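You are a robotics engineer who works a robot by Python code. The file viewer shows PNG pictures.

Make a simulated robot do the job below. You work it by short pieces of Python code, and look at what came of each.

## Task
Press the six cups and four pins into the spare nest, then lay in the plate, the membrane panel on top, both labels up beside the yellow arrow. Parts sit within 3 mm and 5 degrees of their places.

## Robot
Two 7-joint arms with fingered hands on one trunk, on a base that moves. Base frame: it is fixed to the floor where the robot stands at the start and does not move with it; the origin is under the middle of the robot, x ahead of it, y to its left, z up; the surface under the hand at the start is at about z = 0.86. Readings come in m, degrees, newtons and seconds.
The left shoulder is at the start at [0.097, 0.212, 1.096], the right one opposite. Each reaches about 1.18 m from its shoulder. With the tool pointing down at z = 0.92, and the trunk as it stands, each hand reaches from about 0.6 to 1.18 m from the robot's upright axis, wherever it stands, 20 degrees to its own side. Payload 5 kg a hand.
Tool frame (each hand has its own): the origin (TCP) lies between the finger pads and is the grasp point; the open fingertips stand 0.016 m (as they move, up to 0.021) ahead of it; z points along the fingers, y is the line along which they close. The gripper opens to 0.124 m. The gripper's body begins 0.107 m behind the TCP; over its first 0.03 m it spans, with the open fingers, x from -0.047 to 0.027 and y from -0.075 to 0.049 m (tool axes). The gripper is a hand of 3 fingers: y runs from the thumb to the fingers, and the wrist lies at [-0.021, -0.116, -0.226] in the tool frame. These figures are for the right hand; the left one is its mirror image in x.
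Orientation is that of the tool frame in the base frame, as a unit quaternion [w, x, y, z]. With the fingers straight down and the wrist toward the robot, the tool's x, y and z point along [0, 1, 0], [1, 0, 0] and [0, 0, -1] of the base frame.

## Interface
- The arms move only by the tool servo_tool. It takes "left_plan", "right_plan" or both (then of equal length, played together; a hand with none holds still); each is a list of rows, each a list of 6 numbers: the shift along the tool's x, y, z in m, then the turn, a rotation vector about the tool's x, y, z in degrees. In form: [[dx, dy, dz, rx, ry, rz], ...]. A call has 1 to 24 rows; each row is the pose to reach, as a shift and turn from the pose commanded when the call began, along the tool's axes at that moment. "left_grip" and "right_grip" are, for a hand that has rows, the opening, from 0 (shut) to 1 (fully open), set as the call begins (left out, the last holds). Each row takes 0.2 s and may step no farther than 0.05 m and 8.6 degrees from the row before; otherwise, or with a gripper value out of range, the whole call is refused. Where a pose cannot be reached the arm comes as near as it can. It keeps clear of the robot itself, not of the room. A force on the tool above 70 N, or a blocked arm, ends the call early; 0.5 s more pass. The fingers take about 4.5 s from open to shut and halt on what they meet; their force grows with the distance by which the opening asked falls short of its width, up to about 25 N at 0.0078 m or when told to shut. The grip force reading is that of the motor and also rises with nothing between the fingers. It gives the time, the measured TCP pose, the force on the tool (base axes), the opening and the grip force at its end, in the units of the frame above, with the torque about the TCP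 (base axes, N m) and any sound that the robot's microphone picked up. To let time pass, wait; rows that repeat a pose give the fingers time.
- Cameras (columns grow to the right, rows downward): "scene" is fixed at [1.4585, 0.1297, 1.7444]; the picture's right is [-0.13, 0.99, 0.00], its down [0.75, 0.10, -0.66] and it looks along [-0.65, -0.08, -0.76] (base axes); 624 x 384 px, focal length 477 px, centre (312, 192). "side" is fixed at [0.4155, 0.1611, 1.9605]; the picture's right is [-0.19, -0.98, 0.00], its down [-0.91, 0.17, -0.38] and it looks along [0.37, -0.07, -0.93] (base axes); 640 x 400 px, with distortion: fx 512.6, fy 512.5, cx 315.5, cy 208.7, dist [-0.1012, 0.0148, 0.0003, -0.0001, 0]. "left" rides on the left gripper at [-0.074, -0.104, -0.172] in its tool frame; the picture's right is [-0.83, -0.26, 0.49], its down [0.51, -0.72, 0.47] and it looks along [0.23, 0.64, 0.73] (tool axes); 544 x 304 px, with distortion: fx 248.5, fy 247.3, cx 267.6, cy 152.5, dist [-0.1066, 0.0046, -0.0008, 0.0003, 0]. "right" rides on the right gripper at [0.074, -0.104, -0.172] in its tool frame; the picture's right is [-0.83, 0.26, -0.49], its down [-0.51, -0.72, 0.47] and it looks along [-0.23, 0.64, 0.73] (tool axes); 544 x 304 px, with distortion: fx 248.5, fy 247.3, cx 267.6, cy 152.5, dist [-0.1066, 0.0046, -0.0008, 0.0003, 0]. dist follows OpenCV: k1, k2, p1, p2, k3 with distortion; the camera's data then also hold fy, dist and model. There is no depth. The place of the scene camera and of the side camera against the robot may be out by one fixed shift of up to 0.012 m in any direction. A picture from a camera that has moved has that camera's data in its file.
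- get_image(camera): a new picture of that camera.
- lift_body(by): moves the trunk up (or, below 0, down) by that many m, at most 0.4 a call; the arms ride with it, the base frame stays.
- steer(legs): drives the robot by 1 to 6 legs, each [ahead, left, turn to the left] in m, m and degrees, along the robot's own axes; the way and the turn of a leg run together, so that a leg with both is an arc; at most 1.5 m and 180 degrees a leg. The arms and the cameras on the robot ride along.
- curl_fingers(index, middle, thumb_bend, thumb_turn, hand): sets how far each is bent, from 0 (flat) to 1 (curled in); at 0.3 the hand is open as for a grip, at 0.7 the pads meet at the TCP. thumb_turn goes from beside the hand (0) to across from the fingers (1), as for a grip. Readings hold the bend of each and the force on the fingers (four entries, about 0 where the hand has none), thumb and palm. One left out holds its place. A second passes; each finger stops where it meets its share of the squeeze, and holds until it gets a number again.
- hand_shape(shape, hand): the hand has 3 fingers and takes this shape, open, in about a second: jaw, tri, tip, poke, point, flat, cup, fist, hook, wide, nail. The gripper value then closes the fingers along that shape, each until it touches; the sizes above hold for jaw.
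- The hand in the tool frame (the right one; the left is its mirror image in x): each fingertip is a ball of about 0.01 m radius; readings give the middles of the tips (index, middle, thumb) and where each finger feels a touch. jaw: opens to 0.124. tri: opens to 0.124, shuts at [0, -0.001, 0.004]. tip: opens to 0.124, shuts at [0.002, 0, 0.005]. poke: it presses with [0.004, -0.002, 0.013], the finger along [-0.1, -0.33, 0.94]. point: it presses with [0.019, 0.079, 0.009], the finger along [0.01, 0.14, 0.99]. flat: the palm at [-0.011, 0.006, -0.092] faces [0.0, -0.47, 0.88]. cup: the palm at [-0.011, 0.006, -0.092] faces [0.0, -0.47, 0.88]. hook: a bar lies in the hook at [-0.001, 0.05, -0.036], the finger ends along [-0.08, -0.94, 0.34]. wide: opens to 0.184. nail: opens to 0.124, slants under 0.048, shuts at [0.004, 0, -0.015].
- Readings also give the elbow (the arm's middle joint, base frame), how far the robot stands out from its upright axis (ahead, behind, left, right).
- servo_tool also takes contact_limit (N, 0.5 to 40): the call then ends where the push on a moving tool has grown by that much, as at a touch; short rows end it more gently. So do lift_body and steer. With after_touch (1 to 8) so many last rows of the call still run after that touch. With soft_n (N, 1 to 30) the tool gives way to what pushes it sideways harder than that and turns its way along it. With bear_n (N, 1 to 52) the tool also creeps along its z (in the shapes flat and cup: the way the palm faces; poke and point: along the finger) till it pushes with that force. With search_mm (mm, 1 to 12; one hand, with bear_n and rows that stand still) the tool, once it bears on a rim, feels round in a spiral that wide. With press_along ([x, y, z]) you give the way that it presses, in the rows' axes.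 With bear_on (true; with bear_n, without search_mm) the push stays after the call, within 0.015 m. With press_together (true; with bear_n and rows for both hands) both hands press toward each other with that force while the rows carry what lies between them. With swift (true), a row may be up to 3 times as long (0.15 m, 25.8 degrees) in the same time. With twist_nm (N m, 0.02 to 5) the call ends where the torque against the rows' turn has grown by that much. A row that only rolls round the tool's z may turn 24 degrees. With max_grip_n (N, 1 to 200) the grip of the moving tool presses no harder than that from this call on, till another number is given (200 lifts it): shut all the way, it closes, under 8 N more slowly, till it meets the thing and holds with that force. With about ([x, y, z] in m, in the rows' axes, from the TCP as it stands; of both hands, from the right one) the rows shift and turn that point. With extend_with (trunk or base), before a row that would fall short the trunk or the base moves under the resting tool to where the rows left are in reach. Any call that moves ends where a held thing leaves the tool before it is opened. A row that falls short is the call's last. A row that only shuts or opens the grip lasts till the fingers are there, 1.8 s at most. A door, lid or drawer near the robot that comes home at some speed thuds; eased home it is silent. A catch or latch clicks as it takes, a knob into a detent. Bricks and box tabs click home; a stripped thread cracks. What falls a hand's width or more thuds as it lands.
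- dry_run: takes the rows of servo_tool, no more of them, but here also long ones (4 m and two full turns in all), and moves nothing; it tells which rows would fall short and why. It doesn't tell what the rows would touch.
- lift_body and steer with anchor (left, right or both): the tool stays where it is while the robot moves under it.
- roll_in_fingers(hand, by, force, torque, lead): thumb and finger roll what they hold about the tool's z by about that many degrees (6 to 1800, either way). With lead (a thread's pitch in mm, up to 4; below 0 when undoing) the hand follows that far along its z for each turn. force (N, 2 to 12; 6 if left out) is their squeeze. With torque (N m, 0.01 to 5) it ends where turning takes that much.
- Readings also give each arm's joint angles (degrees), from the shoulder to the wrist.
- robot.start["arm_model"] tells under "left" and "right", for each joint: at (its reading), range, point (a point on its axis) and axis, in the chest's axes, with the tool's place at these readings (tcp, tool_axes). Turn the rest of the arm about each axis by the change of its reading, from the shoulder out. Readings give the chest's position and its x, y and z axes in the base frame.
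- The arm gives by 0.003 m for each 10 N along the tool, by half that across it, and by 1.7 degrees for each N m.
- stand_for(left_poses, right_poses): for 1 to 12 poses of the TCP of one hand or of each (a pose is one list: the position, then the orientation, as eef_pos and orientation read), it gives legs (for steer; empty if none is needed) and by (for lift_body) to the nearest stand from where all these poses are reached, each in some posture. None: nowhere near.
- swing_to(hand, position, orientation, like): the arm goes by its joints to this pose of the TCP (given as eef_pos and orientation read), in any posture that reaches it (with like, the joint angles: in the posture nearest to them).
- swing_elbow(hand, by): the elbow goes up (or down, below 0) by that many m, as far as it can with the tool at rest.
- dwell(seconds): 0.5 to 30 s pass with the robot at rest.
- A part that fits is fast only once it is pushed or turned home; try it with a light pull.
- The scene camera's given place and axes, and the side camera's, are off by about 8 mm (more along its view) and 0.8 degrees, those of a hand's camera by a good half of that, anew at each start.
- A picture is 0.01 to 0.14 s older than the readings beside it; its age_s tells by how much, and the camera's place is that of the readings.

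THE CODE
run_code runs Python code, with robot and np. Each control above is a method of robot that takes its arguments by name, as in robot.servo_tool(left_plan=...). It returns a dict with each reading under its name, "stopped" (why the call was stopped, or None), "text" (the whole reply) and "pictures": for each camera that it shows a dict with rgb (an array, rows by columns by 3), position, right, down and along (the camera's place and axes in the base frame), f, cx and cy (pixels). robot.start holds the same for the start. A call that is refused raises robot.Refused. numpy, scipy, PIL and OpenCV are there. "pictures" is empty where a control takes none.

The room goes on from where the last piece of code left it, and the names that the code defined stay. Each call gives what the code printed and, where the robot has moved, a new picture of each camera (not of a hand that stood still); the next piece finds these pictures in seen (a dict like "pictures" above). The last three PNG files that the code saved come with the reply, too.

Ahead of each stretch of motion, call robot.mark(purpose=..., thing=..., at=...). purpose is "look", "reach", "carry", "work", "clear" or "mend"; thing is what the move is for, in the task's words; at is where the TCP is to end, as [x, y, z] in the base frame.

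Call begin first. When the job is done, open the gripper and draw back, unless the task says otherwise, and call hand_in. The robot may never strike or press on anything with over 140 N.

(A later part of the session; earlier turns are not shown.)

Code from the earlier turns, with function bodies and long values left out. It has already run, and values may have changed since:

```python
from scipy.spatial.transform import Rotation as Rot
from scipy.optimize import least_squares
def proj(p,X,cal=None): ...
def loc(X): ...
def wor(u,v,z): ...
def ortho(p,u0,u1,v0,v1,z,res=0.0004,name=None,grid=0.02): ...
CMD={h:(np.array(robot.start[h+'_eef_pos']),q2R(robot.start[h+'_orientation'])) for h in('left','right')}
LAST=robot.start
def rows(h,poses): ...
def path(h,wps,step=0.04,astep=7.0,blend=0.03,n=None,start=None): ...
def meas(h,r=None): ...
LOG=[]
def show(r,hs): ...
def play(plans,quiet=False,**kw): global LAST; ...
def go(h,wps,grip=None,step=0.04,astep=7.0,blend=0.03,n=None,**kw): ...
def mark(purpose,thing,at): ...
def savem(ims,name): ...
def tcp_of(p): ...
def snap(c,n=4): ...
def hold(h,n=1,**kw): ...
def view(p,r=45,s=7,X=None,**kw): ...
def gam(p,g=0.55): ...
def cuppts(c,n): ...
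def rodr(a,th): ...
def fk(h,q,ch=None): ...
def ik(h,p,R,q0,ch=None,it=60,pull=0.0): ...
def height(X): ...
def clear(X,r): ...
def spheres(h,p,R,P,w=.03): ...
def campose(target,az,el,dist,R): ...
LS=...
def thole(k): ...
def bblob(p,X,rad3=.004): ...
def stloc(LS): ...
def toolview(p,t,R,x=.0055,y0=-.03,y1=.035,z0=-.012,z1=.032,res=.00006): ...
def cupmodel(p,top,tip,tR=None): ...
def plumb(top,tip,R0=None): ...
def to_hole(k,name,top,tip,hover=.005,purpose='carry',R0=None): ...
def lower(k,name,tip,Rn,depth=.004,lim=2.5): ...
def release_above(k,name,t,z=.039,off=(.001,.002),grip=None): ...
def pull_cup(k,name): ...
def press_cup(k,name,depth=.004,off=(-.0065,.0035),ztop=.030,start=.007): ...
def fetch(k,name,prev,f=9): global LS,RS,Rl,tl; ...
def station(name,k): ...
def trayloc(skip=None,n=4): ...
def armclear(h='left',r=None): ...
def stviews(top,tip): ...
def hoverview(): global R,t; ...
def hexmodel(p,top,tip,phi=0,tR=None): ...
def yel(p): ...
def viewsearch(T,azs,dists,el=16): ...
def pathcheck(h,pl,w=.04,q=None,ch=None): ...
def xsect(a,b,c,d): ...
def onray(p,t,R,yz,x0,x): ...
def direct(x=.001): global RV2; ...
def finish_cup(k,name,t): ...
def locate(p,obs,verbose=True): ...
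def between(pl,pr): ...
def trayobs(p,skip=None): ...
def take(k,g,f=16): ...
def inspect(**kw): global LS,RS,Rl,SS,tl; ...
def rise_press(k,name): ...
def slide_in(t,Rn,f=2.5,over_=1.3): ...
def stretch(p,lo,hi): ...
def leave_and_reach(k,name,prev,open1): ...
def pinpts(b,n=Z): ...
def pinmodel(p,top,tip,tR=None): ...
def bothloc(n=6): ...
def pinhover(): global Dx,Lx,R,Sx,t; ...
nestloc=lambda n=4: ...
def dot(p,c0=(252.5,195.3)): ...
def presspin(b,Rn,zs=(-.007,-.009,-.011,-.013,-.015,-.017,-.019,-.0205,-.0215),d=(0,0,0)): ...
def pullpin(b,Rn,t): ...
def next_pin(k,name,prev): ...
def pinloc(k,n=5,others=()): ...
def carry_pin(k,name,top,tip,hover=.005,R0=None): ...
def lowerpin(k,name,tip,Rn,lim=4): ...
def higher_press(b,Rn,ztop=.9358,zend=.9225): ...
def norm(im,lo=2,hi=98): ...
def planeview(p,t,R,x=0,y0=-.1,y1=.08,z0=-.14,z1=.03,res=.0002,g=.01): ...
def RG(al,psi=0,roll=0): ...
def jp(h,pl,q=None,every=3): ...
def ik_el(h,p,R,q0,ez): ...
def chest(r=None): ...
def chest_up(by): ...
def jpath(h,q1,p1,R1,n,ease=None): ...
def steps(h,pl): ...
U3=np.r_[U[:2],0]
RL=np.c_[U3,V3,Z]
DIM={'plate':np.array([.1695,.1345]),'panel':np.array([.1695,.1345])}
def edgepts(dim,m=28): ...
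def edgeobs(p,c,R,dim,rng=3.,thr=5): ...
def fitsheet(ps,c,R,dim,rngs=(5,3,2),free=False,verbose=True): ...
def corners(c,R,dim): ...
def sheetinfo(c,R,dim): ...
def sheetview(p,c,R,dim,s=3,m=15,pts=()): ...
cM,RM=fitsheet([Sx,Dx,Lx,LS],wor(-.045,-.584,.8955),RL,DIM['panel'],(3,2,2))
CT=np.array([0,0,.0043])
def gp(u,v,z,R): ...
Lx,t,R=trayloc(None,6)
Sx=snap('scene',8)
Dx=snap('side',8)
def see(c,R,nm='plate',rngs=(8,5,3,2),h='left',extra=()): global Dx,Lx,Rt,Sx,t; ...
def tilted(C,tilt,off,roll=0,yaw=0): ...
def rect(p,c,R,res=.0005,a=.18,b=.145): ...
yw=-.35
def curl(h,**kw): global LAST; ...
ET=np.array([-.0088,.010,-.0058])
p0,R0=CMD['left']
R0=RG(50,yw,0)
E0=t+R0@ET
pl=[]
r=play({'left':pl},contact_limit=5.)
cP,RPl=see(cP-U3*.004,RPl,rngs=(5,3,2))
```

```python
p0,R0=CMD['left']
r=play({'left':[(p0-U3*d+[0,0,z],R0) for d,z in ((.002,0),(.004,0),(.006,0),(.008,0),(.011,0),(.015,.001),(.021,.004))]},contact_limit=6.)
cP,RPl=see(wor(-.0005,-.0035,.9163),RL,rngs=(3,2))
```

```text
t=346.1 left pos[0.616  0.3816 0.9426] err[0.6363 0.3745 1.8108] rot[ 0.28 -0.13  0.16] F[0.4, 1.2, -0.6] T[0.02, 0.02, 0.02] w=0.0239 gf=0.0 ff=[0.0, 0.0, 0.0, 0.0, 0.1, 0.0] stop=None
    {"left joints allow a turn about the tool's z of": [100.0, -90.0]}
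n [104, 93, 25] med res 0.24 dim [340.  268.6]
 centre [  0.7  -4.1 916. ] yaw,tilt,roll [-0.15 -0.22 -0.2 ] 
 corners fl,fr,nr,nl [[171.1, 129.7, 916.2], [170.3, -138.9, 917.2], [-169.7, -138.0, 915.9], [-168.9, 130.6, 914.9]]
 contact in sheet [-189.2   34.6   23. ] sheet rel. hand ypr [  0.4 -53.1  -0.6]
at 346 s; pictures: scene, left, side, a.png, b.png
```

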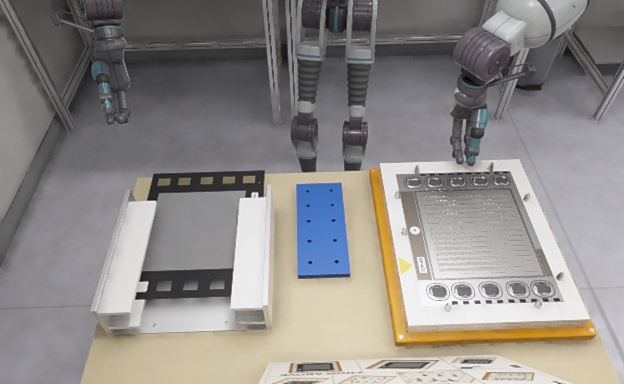

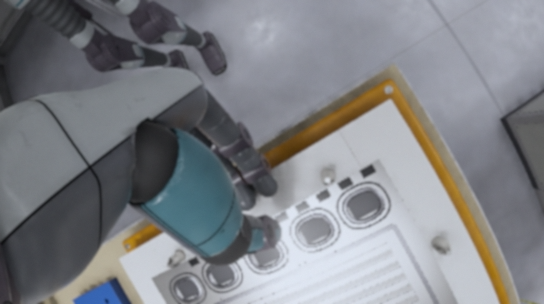

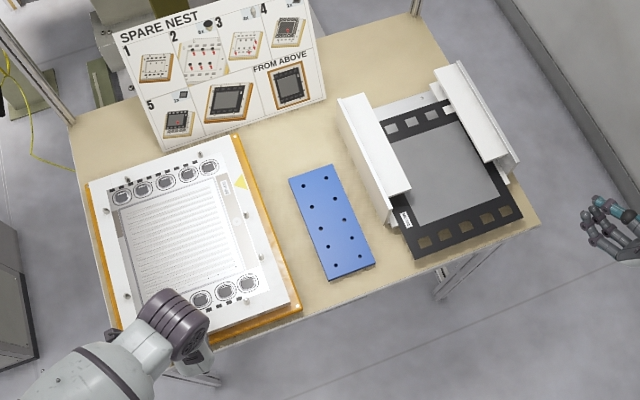

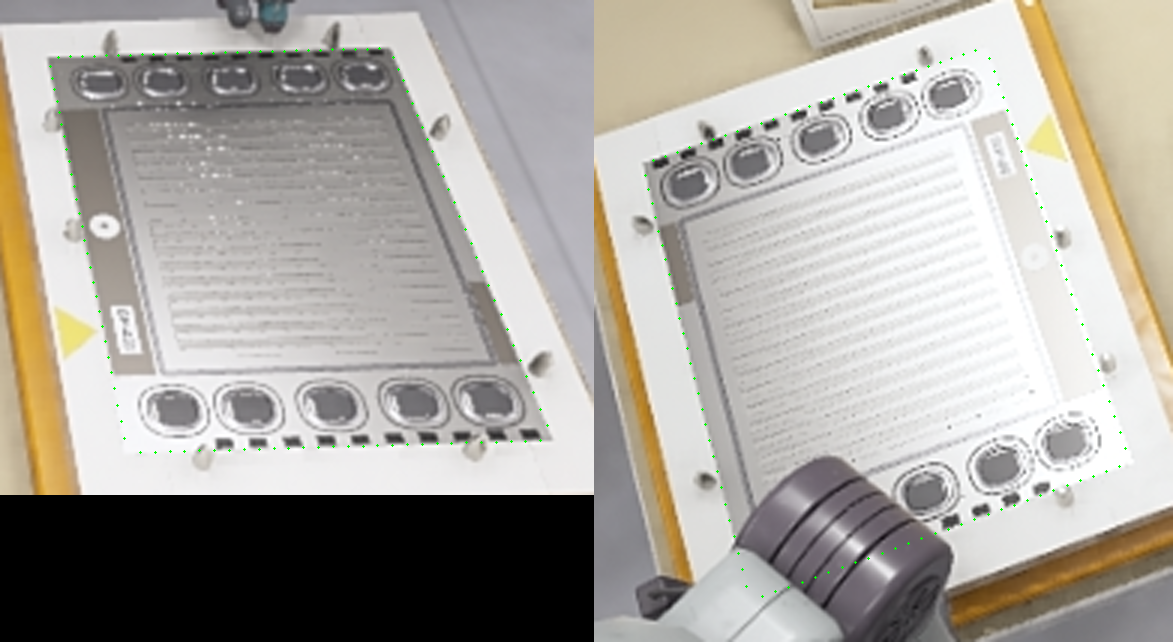

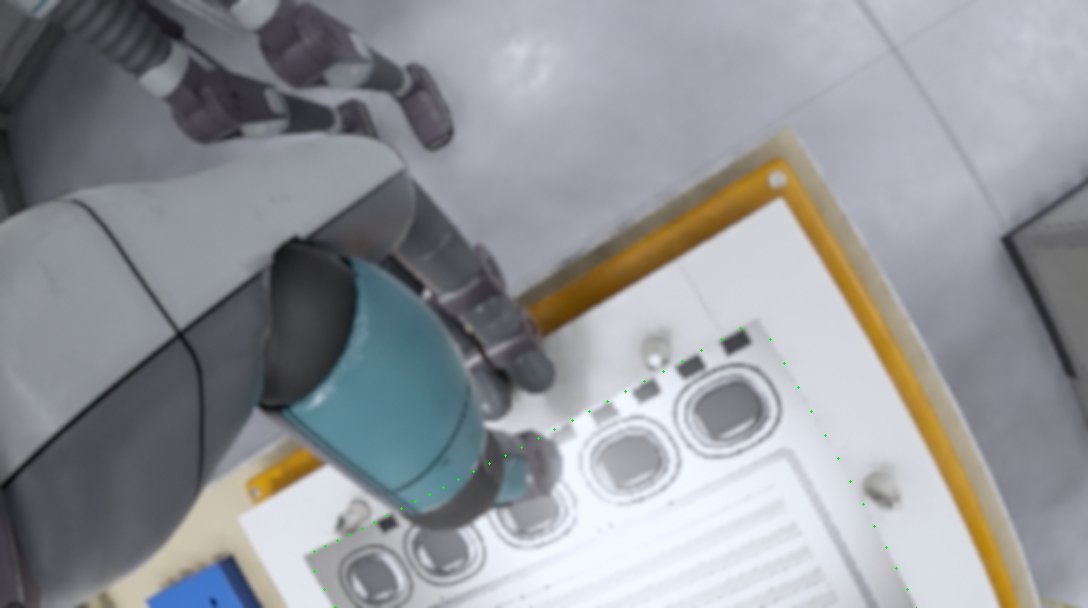

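```python
cPl,RPlate=cP,RPl
cM,RM,dM=fitsheet([Sx,Dx,LS],cM,RM,DIM['panel'],(3,2,2),free=True)
savem([ortho(Sx,-.27,.2,-.76,-.41,.8945,res=.0005),ortho(Dx,-.27,.2,-.76,-.41,.8945,res=.0005)],'a.png')
vt=-.6158
pr=path('right',[gp(-.25,vt,.915,RG(35)),gp(-.2017,vt,.896,RG(35)),gp(-.28,vt,.91,RG(15)),gp(-.43,vt,.91,RG(12)),gp(-.44,vt,1.0,RG(-5)),gp(-.30,-.50,1.10,RG(-5,85))],step=.04,blend=.02)
qr=jp('right',pr,every=3)
pl=path('left',[gp(-.23,.03,1.05,RG(20)),gp(-.27,-.17,1.10,RG(-5,-95)),gp(-.155,.031,1.02,RG(0))],step=.04,blend=.02)
ql=jp('left',pl,every=3)
```

```text
n [65, 85, 53] med res 0.12 dim [339.5098 269.2871]
 centre [ -44.8 -582.   895. ] yaw,tilt,roll [ 0.16 -0.19 -0.06] 
 corners fl,fr,nr,nl [[124.6, -446.9, 895.4], [125.3, -716.2, 895.7], [-214.2, -717.1, 894.6], [-214.9, -447.9, 894.3]]
0 [ 0.669 -0.433  1.024] [  88.   85.  -88.  118.   67.  -41. -158.] dq 3.0 e 0.0 elbow [ 0.11 -0.69  1.31] clr 0.107 0.289
3 [ 0.667 -0.343  0.966] [  87.   73.  -89.  120.   59.  -56. -139.] dq 6.0 e 0.0 elbow [ 0.2  -0.66  1.27] clr 0.049 0.234
6 [ 0.691 -0.263  0.907] [  87.   58.  -90.  113.   59.  -66. -129.] dq 5.0 e 0.0 elbow [ 0.3  -0.6   1.23] clr -0.003 0.162
9 [ 0.648 -0.27   0.909] [  79.   66.  -91.  124.   32.  -56. -114.] dq 12.0 e 0.0 elbow [ 0.24 -0.63  1.22] clr 0.008 0.196
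12 [ 0.537 -0.29   0.911] [  70.   76.  -93.  137.   12.  -55. -103.] dq 6.0 e 0.0 elbow [ 0.16 -0.67  1.24] clr 0.112 0.285
15 [ 0.48  -0.299  0.973] [ 61.  85. -93. 144. -15. -52. -88.] dq 12.0 e 0.0131 elbow [ 0.09 -0.69  1.27] clr 0.179 0.357
18 [ 0.5   -0.275  1.018] [ 62.  90. -87. 144. -13. -33. -96.] dq 7.0 e 0.0001 elbow [ 0.06 -0.69  1.31] clr 0.18 0.365
21 [ 0.53  -0.242  1.043] [  64.   90.  -79.  136.   47.  -11. -159.] dq 37.0 e 0.0 elbow [ 0.07 -0.69  1.31] clr 0.173 0.333
24 [ 0.56  -0.209  1.067] [ 132.   76. -147.  131.   59.   -2. -172.] dq 5.0 e 0.0586 elbow [ 0.18 -0.67  1.36] clr 0.165 0.293
27 [ 0.59  -0.176  1.091] [ 126.   69. -132.  112.  -23.   41.  -92.] dq 7.0 e 0.0 elbow [ 0.24 -0.65  1.37] clr 0.152 0.245
29 [ 0.6   -0.165  1.1  ] [ 125.   64. -130.  107.  -21.   48.  -96.] dq 2.0 e 0.0003 elbow [ 0.27 -0.63  1.38] clr 0.149 0.227
0 [0.613 0.381 0.948] [ 116.   66. -119.  114.   83.  -69. -122.] dq 2.0 e 0.0 elbow [0.26 0.64 1.35] clr -0.018 0.157
3 [0.589 0.376 1.01 ] [ 120.   74. -119.  130.   61.  -67. -108.] dq 8.0 e 0.0 elbow [0.2  0.66 1.35] clr 0.028 0.217
6 [0.574 0.356 1.055] [ 120.   82. -120.  139.   45.  -62. -107.] dq 6.0 e 0.0 elbow [0.14 0.68 1.34] clr 0.072 0.259
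9 [0.573 0.314 1.066] [ 121.   87. -121.  139.   51.  -46. -130.] dq 8.0 e 0.0 elbow [0.1  0.69 1.33] clr 0.083 0.259
12 [0.573 0.272 1.076] [ 121.   88. -121.  135.   72.  -32. -164.] dq 13.0 e 0.0001 elbow [0.09 0.69 1.32] clr 0.094 0.245
15 [0.573 0.23  1.086] [ 141.   79. -147.  134.   73.  -18. -172.] dq 5.0 e 0.0482 elbow [0.15 0.68 1.37] clr 0.099 0.23
18 [0.572 0.189 1.096] [ 134.   69. -147.  131.   61.   -2. -172.] dq 6.0 e 0.0998 elbow [0.22 0.65 1.39] clr 0.101 0.201
21 [0.582 0.203 1.089] [ 138.   75. -145.  121.  -29.   26.  -81.] dq 6.0 e 0.0 elbow [0.18 0.67 1.38] clr 0.09 0.188
24 [0.599 0.248 1.072] [ 138.   82. -146.  127.  -75.   13.  -29.] dq 26.0 e 0.0 elbow [0.13 0.68 1.35] clr 0.07 0.193
27 [0.615 0.294 1.054] [ 123.   84. -133.  131. -151.   21.   53.] dq 19.0 e 0.0002 elbow [0.12 0.68 1.33] clr 0.05 0.195
30 [0.631 0.34  1.037] [  70.   82.  -79.  133. -164.   43.   73.] dq 35.0 e 0.0002 elbow [0.12 0.68 1.28] clr 0.03 0.185
33 [0.646 0.382 1.022] [  19.   55.  -14.  131. -164.   69.   52.] dq 17.0 e 0.0037 elbow [0.08 0.6  1.05] clr 0.015 0.166
34 [0.647 0.386 1.02 ] [  25.   62.  -23.  131. -164.   69.   62.] dq 9.0 e 0.0072 elbow [0.1  0.63 1.1 ] clr 0.013 0.164
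at 346 s; pictures: a.png
```

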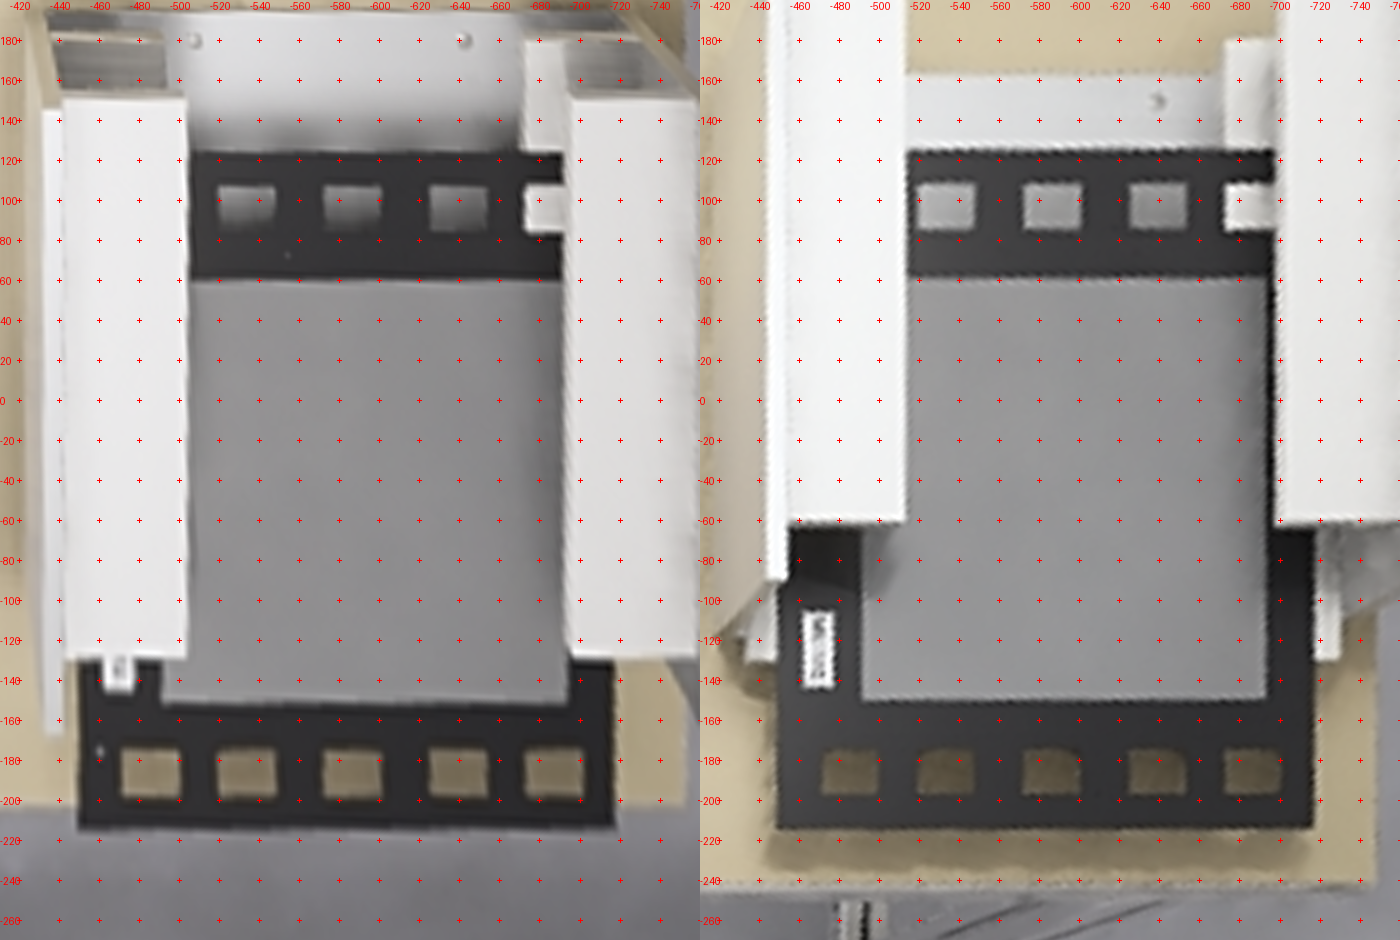

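```python
def sim(h,pl,q=None):
    q=np.array(LAST[h+'_joint angles'] if q is None else q); Q=[];E=[];C=[]
    for p,R in pl:
        q,e,P=ik(h,p,R,q); Q.append(q);E.append(e); C_,r_=spheres(h,p,R,P,.02); C.append(clear(C_,r_)[:8].min())
    Q=np.array(Q); return Q,max(E),np.abs(np.diff(Q,axis=0)).max(),np.array(C)
for zh in (1.0,1.02,1.05):
  for al in (0,-8):
    a=path('left',[gp(-.23,.03,zh-.005,RG(al+8)),gp(-.27,-.11,zh,RG(al,-95)),gp(-.275,-.17,zh,RG(al,-95))],step=.04,blend=.04)
    Q,e,dq,C=sim('left',a); b_=path('left',[gp(-.18,.031,zh,RG(al))],step=.04,start=a[-1]); Q2,e2,dq2,C2=sim('left',b_,Q[-1])
    pr=path('right',[gp(-.25,vt,.915,RG(35)),gp(-.2017,vt,.896,RG(35)),gp(-.28,vt,.91,RG(15)),gp(-.42,vt,.91,RG(12)),gp(-.42,vt,.92,RG(al)),gp(-.41,vt,zh-.02,RG(al,5)),gp(-.30,-.50,zh,RG(al,85))],step=.04,blend=.02)
    Q3,e3,dq3,C3=sim('right',pr)
    print(zh,al,'L',Q[-1].round(),round(e,3),round(dq),'back',Q2[-1].round(),round(e2,3),round(dq2),'R',Q3[-1].round(),round(e3,3),round(dq3))
```

```text
1.0 0 L [ 120.   67. -135.  114.  -29.   32.  -92.] 0.077 89 back [   8.   55.   -9.  133. -164.   68.   53.] 0.042 47 R [ 120.   59. -135.  104.  -21.   42. -103.] 0.12 84
1.0 -8 L [ 115.   68. -133.  111.  -13.   34. -109.] 0.012 86 back [  83.   75. -103.  132.   -7.  -65.  -78.] 0.0 11 R [ 119.   57. -139.  101.   -5.   45. -118.] 0.0 29
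1.02 0 L [ 127.   66. -141.  115.  -25.   31.  -94.] 0.12 87 back [  18.   65.  -19.  134. -164.   68.   64.] 0.023 43 R [ 118.   62. -129.  105.  -26.   44.  -97.] 0.051 92
1.02 -8 L [ 119.   68. -135.  112.  -14.   34. -107.] 0.037 86 back [ 109.   73. -129.  133.   -5.  -66.  -72.] 0.0 8 R [ 122.   57. -141.  102.   -4.   45. -117.] 0.0 43
1.05 0 L [ -32.  147.   -2.  116.   49.   41. -155.] 0.003 72 back [-59. 105.  48. 136.  13. -63. -81.] 0.0 17 R [ 127.   60. -138.  106.  -21.   44.  -99.] 0.077 83
1.05 -8 L [ 123.   69. -136.  114.  -16.   35. -102.] 0.101 86 back [   6.   17.    9.  136. -164.   69.   11.] 0.082 86 R [ 119.   62. -131.  104.  -15.   47. -106.] 0.009 83
at 346 s; pictures: none, as the robot has not moved
```

```python
for zh in (1.0,1.025):
  for am in (-12,-17,-22,-27):
    al=-3
    a=path('left',[gp(-.235,.02,zh,RG(am+5,-5)),gp(-.26,-.05,zh,RG(am,-50)),gp(-.27,-.11,zh,RG(al,-95)),gp(-.275,-.17,zh,RG(al,-95))],step=.04,blend=.06)
    Q,e,dq,C=sim('left',a); b_=path('left',[gp(-.25,-.08,zh,RG(am,-60)),gp(-.21,-.01,zh,RG(am,-25)),gp(-.17,.031,zh,RG(al))],step=.04,blend=.06,start=a[-1]); Q2,e2,dq2,C2=sim('left',b_,Q[-1])
    pr=path('right',[gp(-.25,vt,.915,RG(35)),gp(-.2017,vt,.896,RG(35)),gp(-.28,vt,.91,RG(15)),gp(-.42,vt,.91,RG(12)),gp(-.42,vt,.92,RG(al)),gp(-.41,vt,zh-.02,RG(am,5)),gp(-.36,-.56,zh,RG(am,48)),gp(-.30,-.50,zh,RG(al,85))],step=.04,blend=.04)
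    Q3,e3,dq3,C3=sim('right',pr)
    print(zh,am,'L',Q[-1].round(),round(e,3),round(dq),C[2:].min().round(3),'back',Q2[-1].round(),round(e2,3),round(dq2),C2.min().round(3),'R',Q3[-1].round(),round(e3,3),round(dq3))
```

```text
1.0 -12 L [ 122.   60. -147.  111. -164.  -28.   44.] 0.064 68 -0.014 back [ 67.  76. -81. 131.   3. -64. -89.] 0.046 58 -0.009 R [ 120.   51. -147.  101. -164.  -41.   44.] 0.059 61
1.0 -17 L [ 122.   60. -147.  111. -164.  -28.   44.] 0.064 38 -0.014 back [  88.   75. -104.  131.    3.  -63.  -82.] 0.046 34 -0.01 R [ 120.   51. -147.  101. -164.  -41.   44.] 0.059 41
1.0 -22 L [ 122.   60. -147.  111. -164.  -28.   44.] 0.064 27 -0.015 back [  92.   75. -108.  131.    2.  -63.  -81.] 0.045 20 -0.011 R [ 120.   51. -147.  101. -164.  -41.   44.] 0.059 28
1.0 -27 L [ 122.   60. -147.  111. -164.  -28.   44.] 0.063 21 -0.016 back [  92.   75. -109.  131.    2.  -63.  -81.] 0.044 16 -0.013 R [ 120.   51. -147.  101. -164.  -41.   44.] 0.059 26
1.025 -12 L [ 104.   73. -113.  114.  -39.   37.  -84.] 0.0 33 -0.014 back [ 47.  74. -56. 133.   7. -65. -97.] 0.0 32 0.015 R [ 62.  64. -58. 104. -56.  62. -75.] 0.0 23
1.025 -17 L [ 124.   61. -147.  113. -164.  -28.   45.] 0.072 53 -0.014 back [  95.   76. -109.  133.    6.  -64.  -83.] 0.054 41 0.014 R [ 122.   52. -147.  102. -164.  -41.   45.] 0.065 49
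1.025 -22 L [ 124.   61. -147.  113. -164.  -28.   45.] 0.072 32 -0.015 back [  98.   76. -112.  133.    5.  -64.  -82.] 0.053 23 0.011 R [ 122.   52. -147.  102. -164.  -41.   45.] 0.065 32
1.025 -27 L [ 124.   61. -147.  113. -164.  -28.   45.] 0.072 25 -0.016 back [  98.   76. -112.  133.    5.  -64.  -82.] 0.052 17 0.008 R [ 122.   52. -147.  102. -164.  -41.   45.] 0.065 25
at 346 s; pictures: none, as the robot has not moved
```

```python
from scipy.optimize import minimize_scalar
def ease(n,k=.75): s=np.arange(1,n+1)/n; return s-np.sin(2*np.pi*s)/(2*np.pi)*k
def turnpath(A,B,n,bump=0,zb=0,ub=0):
    A=np.array(A,float);B=np.array(B,float); out=[]
    for s in ease(n):
        u,v,z,al,ps,ro=A+(B-A)*s; w=np.sin(np.pi*s); out.append(gp(u+ub*w,v,z+zb*w,RG(al+bump*w,ps,ro)))
    return out
def scan(h,A,B,n,q=None,bumps=np.arange(-22,8,2.),**kw):
    for b_ in bumps:
        Q,e,dq,C=sim(h,turnpath(A,B,n,b_,**kw),q); print(b_,Q[-1].round(),round(e,3),round(dq),'travel',np.abs(np.diff(Q,axis=0)).sum().round(),C.min().round(3))
LA=(-.235,.03,1.015,3,0,0); LB=(-.27,-.10,1.02,-3,-95,0)
a=path('left',[gp(-.21,.03,.985,RG(30)),gp(*LA[:3],RG(*LA[3:]))],step=.04); Q,e,dq,C=sim('left',a); print(Q[-1].round(),C.round(3))
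scan('left',LA,LB,20,Q[-1])
```

```text
[ 108.   78. -124.  140.    9.  -67.  -82.] [-0.018 -0.016 -0.011 -0.001  0.007  0.013  0.019  0.026  0.03   0.032]
-22.0 [ 121.   66. -147.  107. -164.  -36.   41.] 0.084 30 travel 495.0 0.032
-20.0 [ 121.   66. -147.  107. -164.  -36.   41.] 0.084 35 travel 504.0 0.032
-18.0 [ 121.   66. -147.  107. -164.  -36.   41.] 0.084 42 travel 510.0 0.032
-16.0 [ 121.   66. -147.  107. -164.  -36.   41.] 0.084 52 travel 517.0 0.032
-14.0 [ 121.   66. -147.  107. -164.  -36.   41.] 0.084 69 travel 524.0 0.032
-12.0 [ 121.   66. -147.  107. -164.  -36.   41.] 0.084 98 travel 530.0 0.032
-10.0 [ 114.   77. -125.  111.  -31.   43.  -94.] 0.0 24 travel 317.0 0.032
-8.0 [ 120.   75. -133.  111.  -28.   42.  -97.] 0.0 49 travel 408.0 0.032
-6.0 [ 125.   74. -138.  111.  -25.   41.  -99.] 0.011 99 travel 630.0 0.032
-4.0 [ 124.   74. -137.  111.  -26.   41.  -99.] 0.037 94 travel 613.0 0.033
-2.0 [ 123.   75. -136.  111.  -26.   41.  -98.] 0.06 90 travel 600.0 0.033
0.0 [ 123.   75. -136.  111.  -26.   41.  -99.] 0.105 85 travel 581.0 0.033
2.0 [ 123.   75. -135.  111.  -26.   42.  -98.] 0.08 88 travel 595.0 0.033
4.0 [ 126.   74. -140.  111.  -24.   41. -100.] 0.081 87 travel 597.0 0.033
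6.0 [ 123.   75. -136.  111.  -26.   41.  -99.] 0.104 85 travel 587.0 0.033
at 346 s; pictures: none, as the robot has not moved
```

```python
pr=path('right',[gp(-.262,vt-.01,.93,RG(32)),gp(-.238,vt,.902,RG(35))],n=12,blend=.04)
pl=path('left',[gp(-.20,.03,.975,RG(38)),gp(-.23,.03,1.015,RG(12))],n=12,blend=.03)
steps('right',pr); steps('left',pl); dr=robot.dry_run(left_plan=rows('left',pl),right_plan=rows('right',pr)); print(dr['text'][:80])
assert dr['text'].startswith('every')
mark('reach','membrane panel',gp(-.2017,vt,.896,RG(35))[0])
r=play({'left':pl,'right':pr},left_grip=.03/.124); print(r['right_fingertips'],r['right_joint angles'],r['left_joint angles'])
Rx_=snap('right',8); Sx=snap('scene',8); Dx=snap('side',8); t,R=tcp_of(Rx_)
DIM['panel']=np.array([.1698,.1346])
HV=np.array([0,.053,-.053,.101,-.101])
def holes(c,R,sg=-1): return [c+R@[su*.1412,v+sg*.0036,0] for su in (-1,1) for v in HV]
balls=[(t+R@x,.009) for x in np.array(r['right_fingertips'])]
savem([sheetview(gam(Rx_,.6),cM,RM,DIM['panel'],2,pts=[np.array(holes(cM,RM))]),view(Sx,25,7,X=t,balls=balls),view(Dx,25,7,X=t,balls=balls)],'a.png')
```

```text
right 12 max step 0.023 2.4
left 12 max step 0.011 4.1
every row is in reach
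left fingertips at the last pose, as now bent (base frame)
t=349.0 left pos[0.5736 0.3723 1.0173] err[0.0596 0.0225 1.406 ] rot[-0.1  -0.03  0.18] F[-0.1, -0.1, -0.1] T[0.04, 0.01, 0.01] w=0.03 gf=0.0 ff=[0.0, 0.0, 0.0, 0.0, 0.0, 0.0] stop=None
t=349.0 right pos[ 0.6806 -0.2654  0.9061] err[ 3.6669 -0.1658  1.6336] rot[ 0.11 -0.59  0.05] F[0.6, 0.8, 0.6] T[0.02, 0.0, -0.01] w=0.0189 gf=0.1 ff=[0.1, 0.0, 0.0, 0.1, 0.0, 0.1] stop=None
    {"left joints allow a turn about the tool's z of": [80.0, -60.0], "right joints allow a turn about the tool's z of": [220.0, -120.0]}
[[0.0096, 0.0184, 0.0052], [-0.0157, 0.0188, 0.0052], [0.0005, -0.0197, 0.0028]] [86.1, 59.7, -90.3, 114.9, 57.7, -65.8, -128.2] [112.1, 78.4, -121.4, 139.0, 26.5, -65.8, -90.2]
at 349 s; pictures: scene, right, left, side, a.png
```

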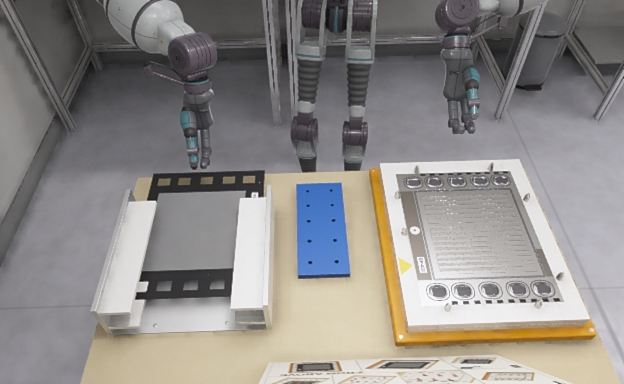

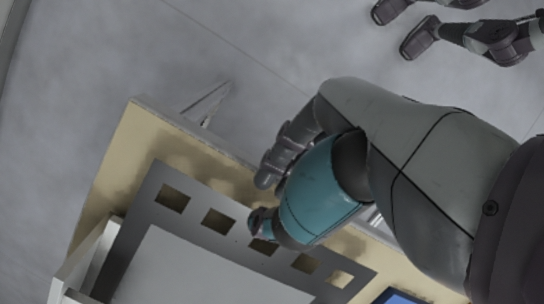

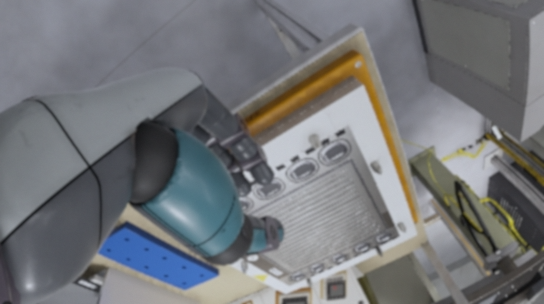

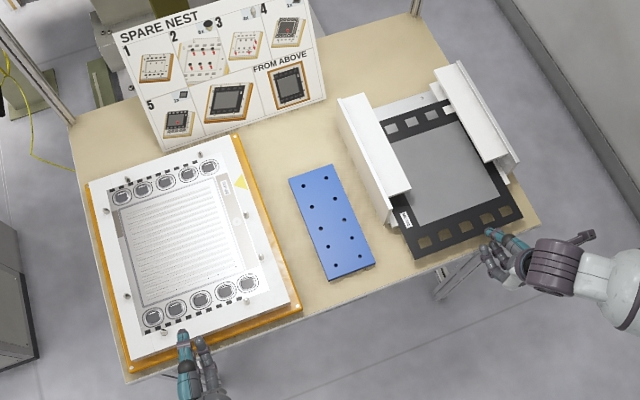

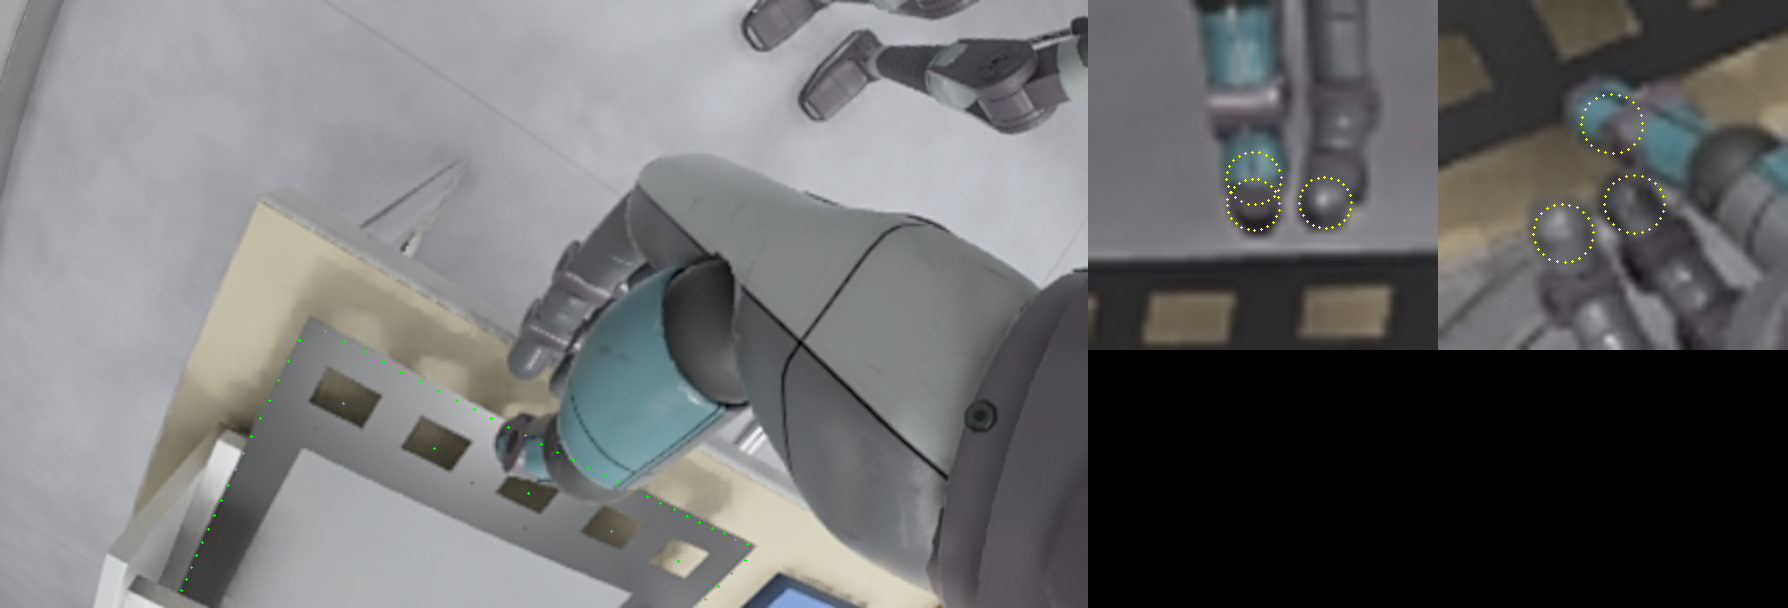

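```python
Rn_=CMD['right'][1]; CMD['right']=meas('right')
def locsheet(p,c,R,dim,sig=(.001,.25)):
    p['dev']=np.zeros(6) if p.get('dev') is None else p['dev']
    for rng in (4,2.5,2):
        P,q,n,g=edgeobs(p,c,R,dim,rng); X=c+P@R.T
        def res(x):
            p['dev']=x; return np.r_[((proj(p,X)-q)*n).sum(1)/.6,x/np.r_[[sig[0]]*3,[np.radians(sig[1])]*3]]
        s=least_squares(res,p['dev'],x_scale=.001,loss='cauchy',f_scale=1.5); res(s.x)
    t,Rt=tcp_of(p); print('located',loc(t),'minus meas',(t-p['tcp'][0])*1000,'med',np.median(np.abs(s.fun[:-6])).round(2)); return t,Rt
Rx_=snap('right',8); t,R=locsheet(Rx_,cM,RM,DIM['panel']); print(np.degrees(Rot.from_matrix(R@Rn_.T).as_rotvec()))
savem([sheetview(gam(Rx_,.6),cM,RM,DIM['panel'],2,pts=[np.array(holes(cM,RM))])],'b.png')
assert np.linalg.norm(t-CMD['right'][0])<.003
CMD['right']=(t,Rot.from_matrix([R,Rn_]).mean().as_matrix())
r=go('right',[gp(-.228,vt,.8962,RG(35)),gp(-.2020,vt,.896,RG(35))],n=7,blend=.008,contact_limit=3)
Rx_=snap('right',6); t,R=locsheet(Rx_,cM,RM,DIM['panel']); print(loc(t+R@CT))
savem([sheetview(gam(Rx_,.6),cM,RM,DIM['panel'],2,pts=[np.array(holes(cM,RM))])],'a.png')
```

```text
located [-0.2372 -0.6156  0.9066] minus meas [0.5891 1.1215 0.5009] med 0.21
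[ 0.1038 -0.6687  0.1922]
t=350.9 right pos[ 0.7118 -0.2597  0.9002] err[-0.6012 -0.6312  1.7336] rot[ 0.03 -0.13 -0.06] F[0.8, -0.7, 0.4] T[-0.01, -0.02, -0.01] w=0.0189 gf=0.1 ff=[0.0, 0.0, 0.0, 0.0, 0.0, 0.1] stop=None
    {"right joints allow a turn about the tool's z of": [360.0, -120.0]}
located [-0.2061 -0.6157  0.8989] minus meas [ 0.0203  0.664  -1.3126] med 0.21
[-0.2026 -0.6157  0.8964]
at 351 s; pictures: scene, right, side, b.png, a.png
```

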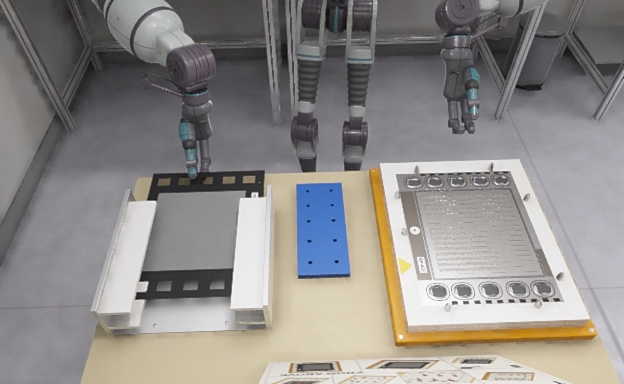

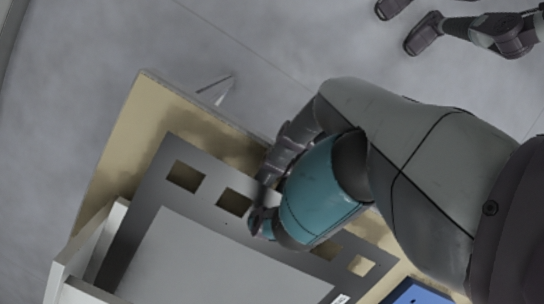

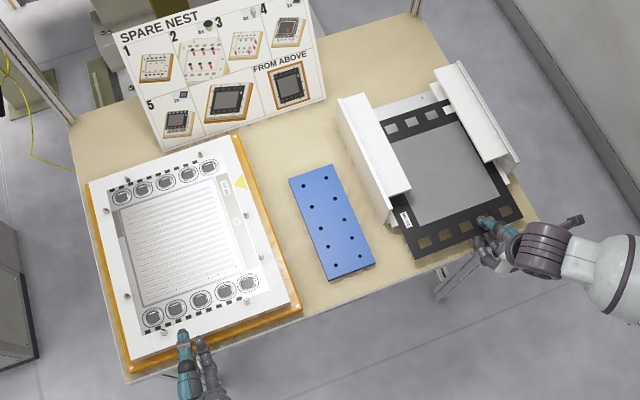

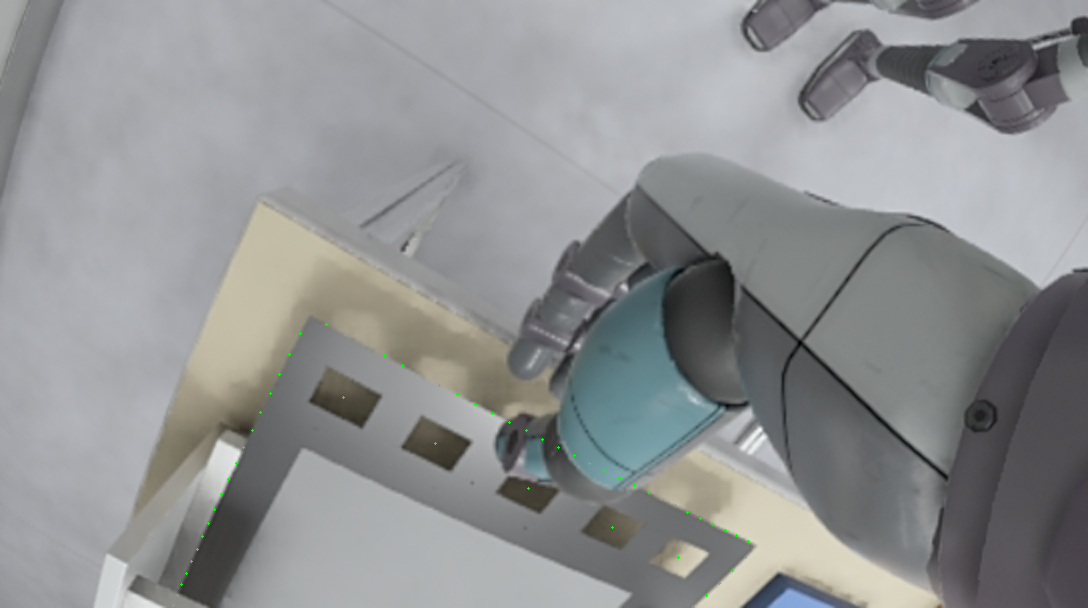

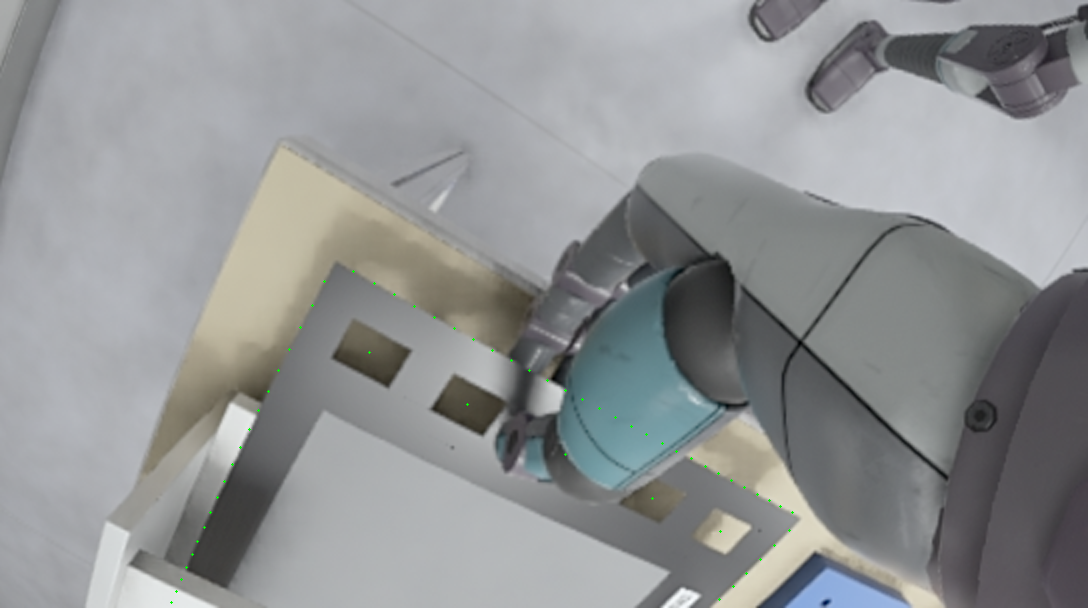

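```python
r=play({'right':[gp(-.2005,vt,.8952,RG(35))]*2},right_grip=0.0,max_grip_n=200)
if r['right_grasp_force']<15: r=hold('right',1,right_grip=0.0)
print(r['right_fingertips'])
cM,RM=see(cM,RM,'panel',(3,2),h='right')
```

```text
t=351.8 right pos[ 0.7113 -0.2608  0.8988] err[-2.579  -1.9881  1.1336] rot[ 0.18 -0.12  0.01] F[0.2, -1.0, 1.0] T[-0.01, 0.01, 0.02] w=0.0021 gf=3.2 ff=[0.7, 0.2, 0.1, 0.1, 0.9, 0.1] stop=None
    {'right_touch': [[0.0091, 0.0058, -0.0056], None, [0.0001, -0.0042, 0.009]], "right joints allow a turn about the tool's z of": [360.0, -120.0]}
t=352.4 right pos[ 0.7115 -0.2608  0.8991] err[-2.379  -1.9881  1.4336] rot[ 0.13 -0.41 -0.02] F[0.5, -0.1, 0.6] T[0.12, -0.23, -0.02] w=0.0011 gf=25.7 ff=[15.6, 6.0, 0.0, 0.1, 22.2, 0.1] stop=None
    {'left_mean force': [0.12, -0.18, 0.24], 'right_mean force': [0.0, -0.3, 0.56], 'right_touch': [[0.01, 0.0048, -0.0043], [-0.0143, 0.0023, 0.0001], [0.0002, -0.0029, 0.0069]], "right joints allow a turn about the tool's z of": [360.0, -120.0]}
[[0.0089, 0.0066, 0.0047], [-0.0155, 0.0082, 0.0039], [-0.0005, -0.0092, 0.0024]]
n [63, 74, 39] med res 0.14 dim [339.6 269.2]
 centre [ -44.4 -582.7  896.3] yaw,tilt,roll [0.28 0.23 0.12] 
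 corners fl,fr,nr,nl [[124.7, -447.3, 895.9], [126.1, -716.5, 895.4], [-213.5, -718.1, 896.7], [-214.9, -448.9, 897.3]]
 contact in sheet [-157.5  -32.8   -0.8] sheet rel. hand ypr [  0.3 -34.5  -0.2]
at 352 s; pictures: scene, right, side, a.png, b.png
```

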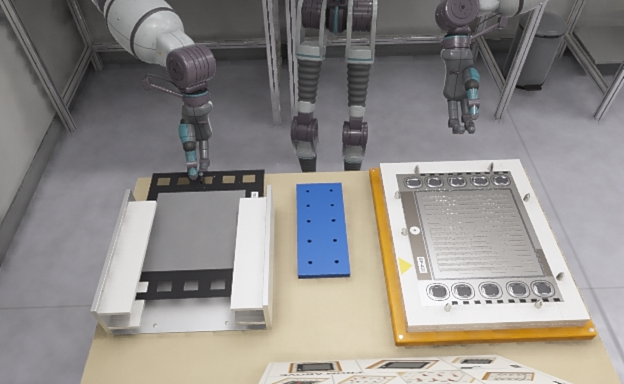

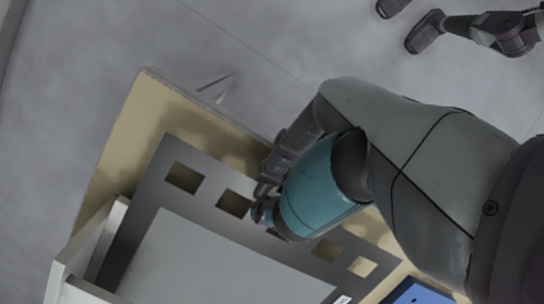

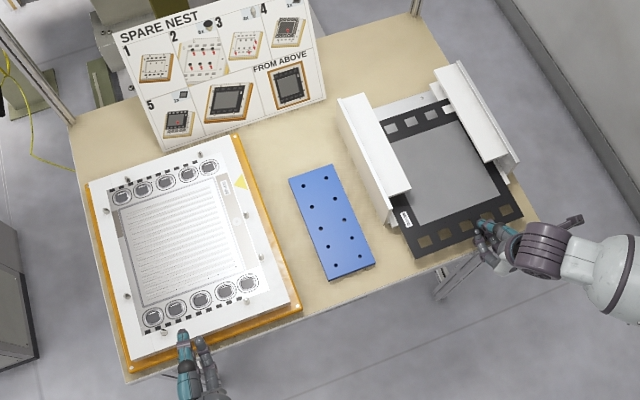

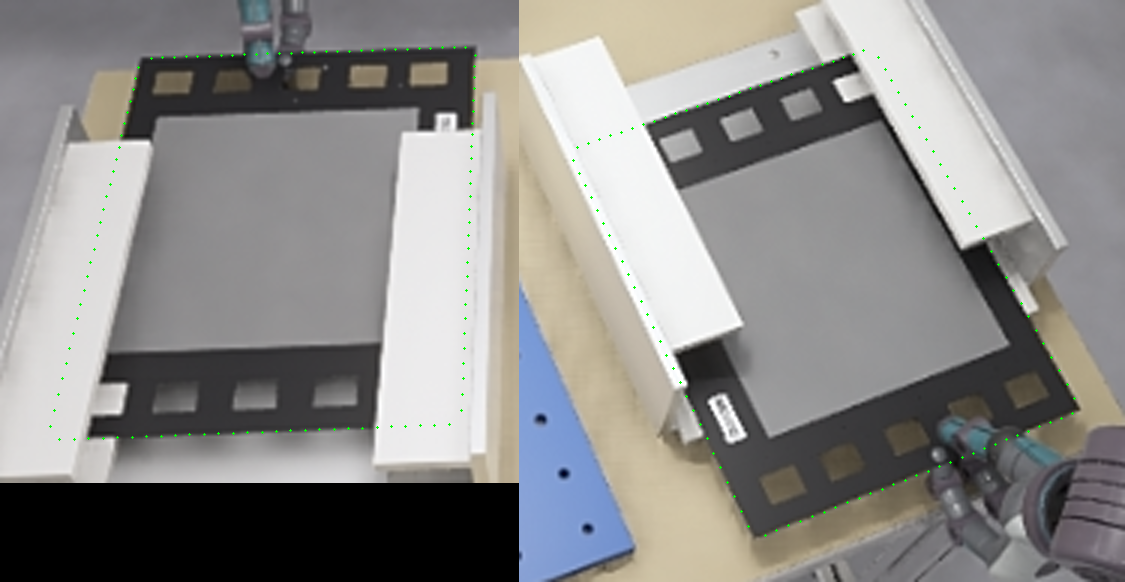

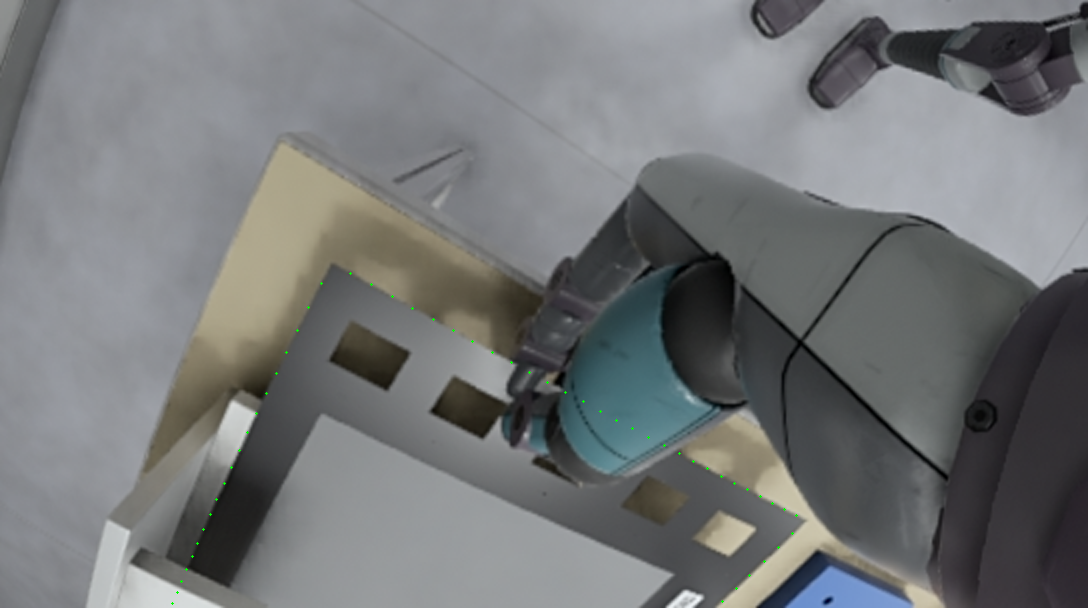

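```python
mark('carry','membrane panel',wor(-.30,-.50,1.02))
pr=path('right',[gp(-.24,vt,.903,RG(24)),gp(-.30,vt,.905,RG(15)),gp(-.40,vt,.905,RG(11)),gp(-.425,vt,.908,RG(3))],step=.026,blend=.03)
dr=robot.dry_run(right_plan=rows('right',pr)); assert dr['text'].startswith('every'),dr['text']
r=play({'right':pr}); print(r['right_fingertips'],r['right_joint angles'])
cM,RM=see(*tilted(wor(-.427,vt,.908),2,[-.1575,-.0328]),'panel',(8,5,3,2),h='right')
```

```text
t=355.1 right pos[ 0.4902 -0.2978  0.9097] err[-1.7356 -0.4077  1.475 ] rot[ 0.21 -0.05  0.07] F[-0.2, 1.0, -0.1] T[0.01, 0.02, 0.01] w=0.0 gf=24.9 ff=[13.2, 6.7, 0.0, 0.0, 19.5, 0.0] stop=None
    {'right_touch': [[0.0084, -0.002, 0.0036], [-0.0146, -0.0009, 0.0035], [0.0014, -0.0027, 0.0031]], "right joints allow a turn about the tool's z of": [30.0, -110.0]}
[[0.0098, 0.0045, 0.0037], [-0.0158, 0.0065, 0.0032], [0.0018, -0.0105, 0.0031]] [59.5, 80.0, -94.7, 139.6, -14.8, -53.0, -87.7]
n [99, 111, 95] med res 0.13 dim [339.6 269.2]
 centre [-269.5 -583.7  905.1] yaw,tilt,roll [-0.24  1.49 -2.44] 
 corners fl,fr,nr,nl [[-99.3, -449.9, 895.0], [-100.1, -718.9, 906.5], [-439.6, -717.4, 915.3], [-438.8, -448.5, 903.8]]
 contact in sheet [-156.3  -32.8   -1.9] sheet rel. hand ypr [-0.2 -1.5 -2.5]
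at 355 s; pictures: scene, right, side, a.png, b.png
```

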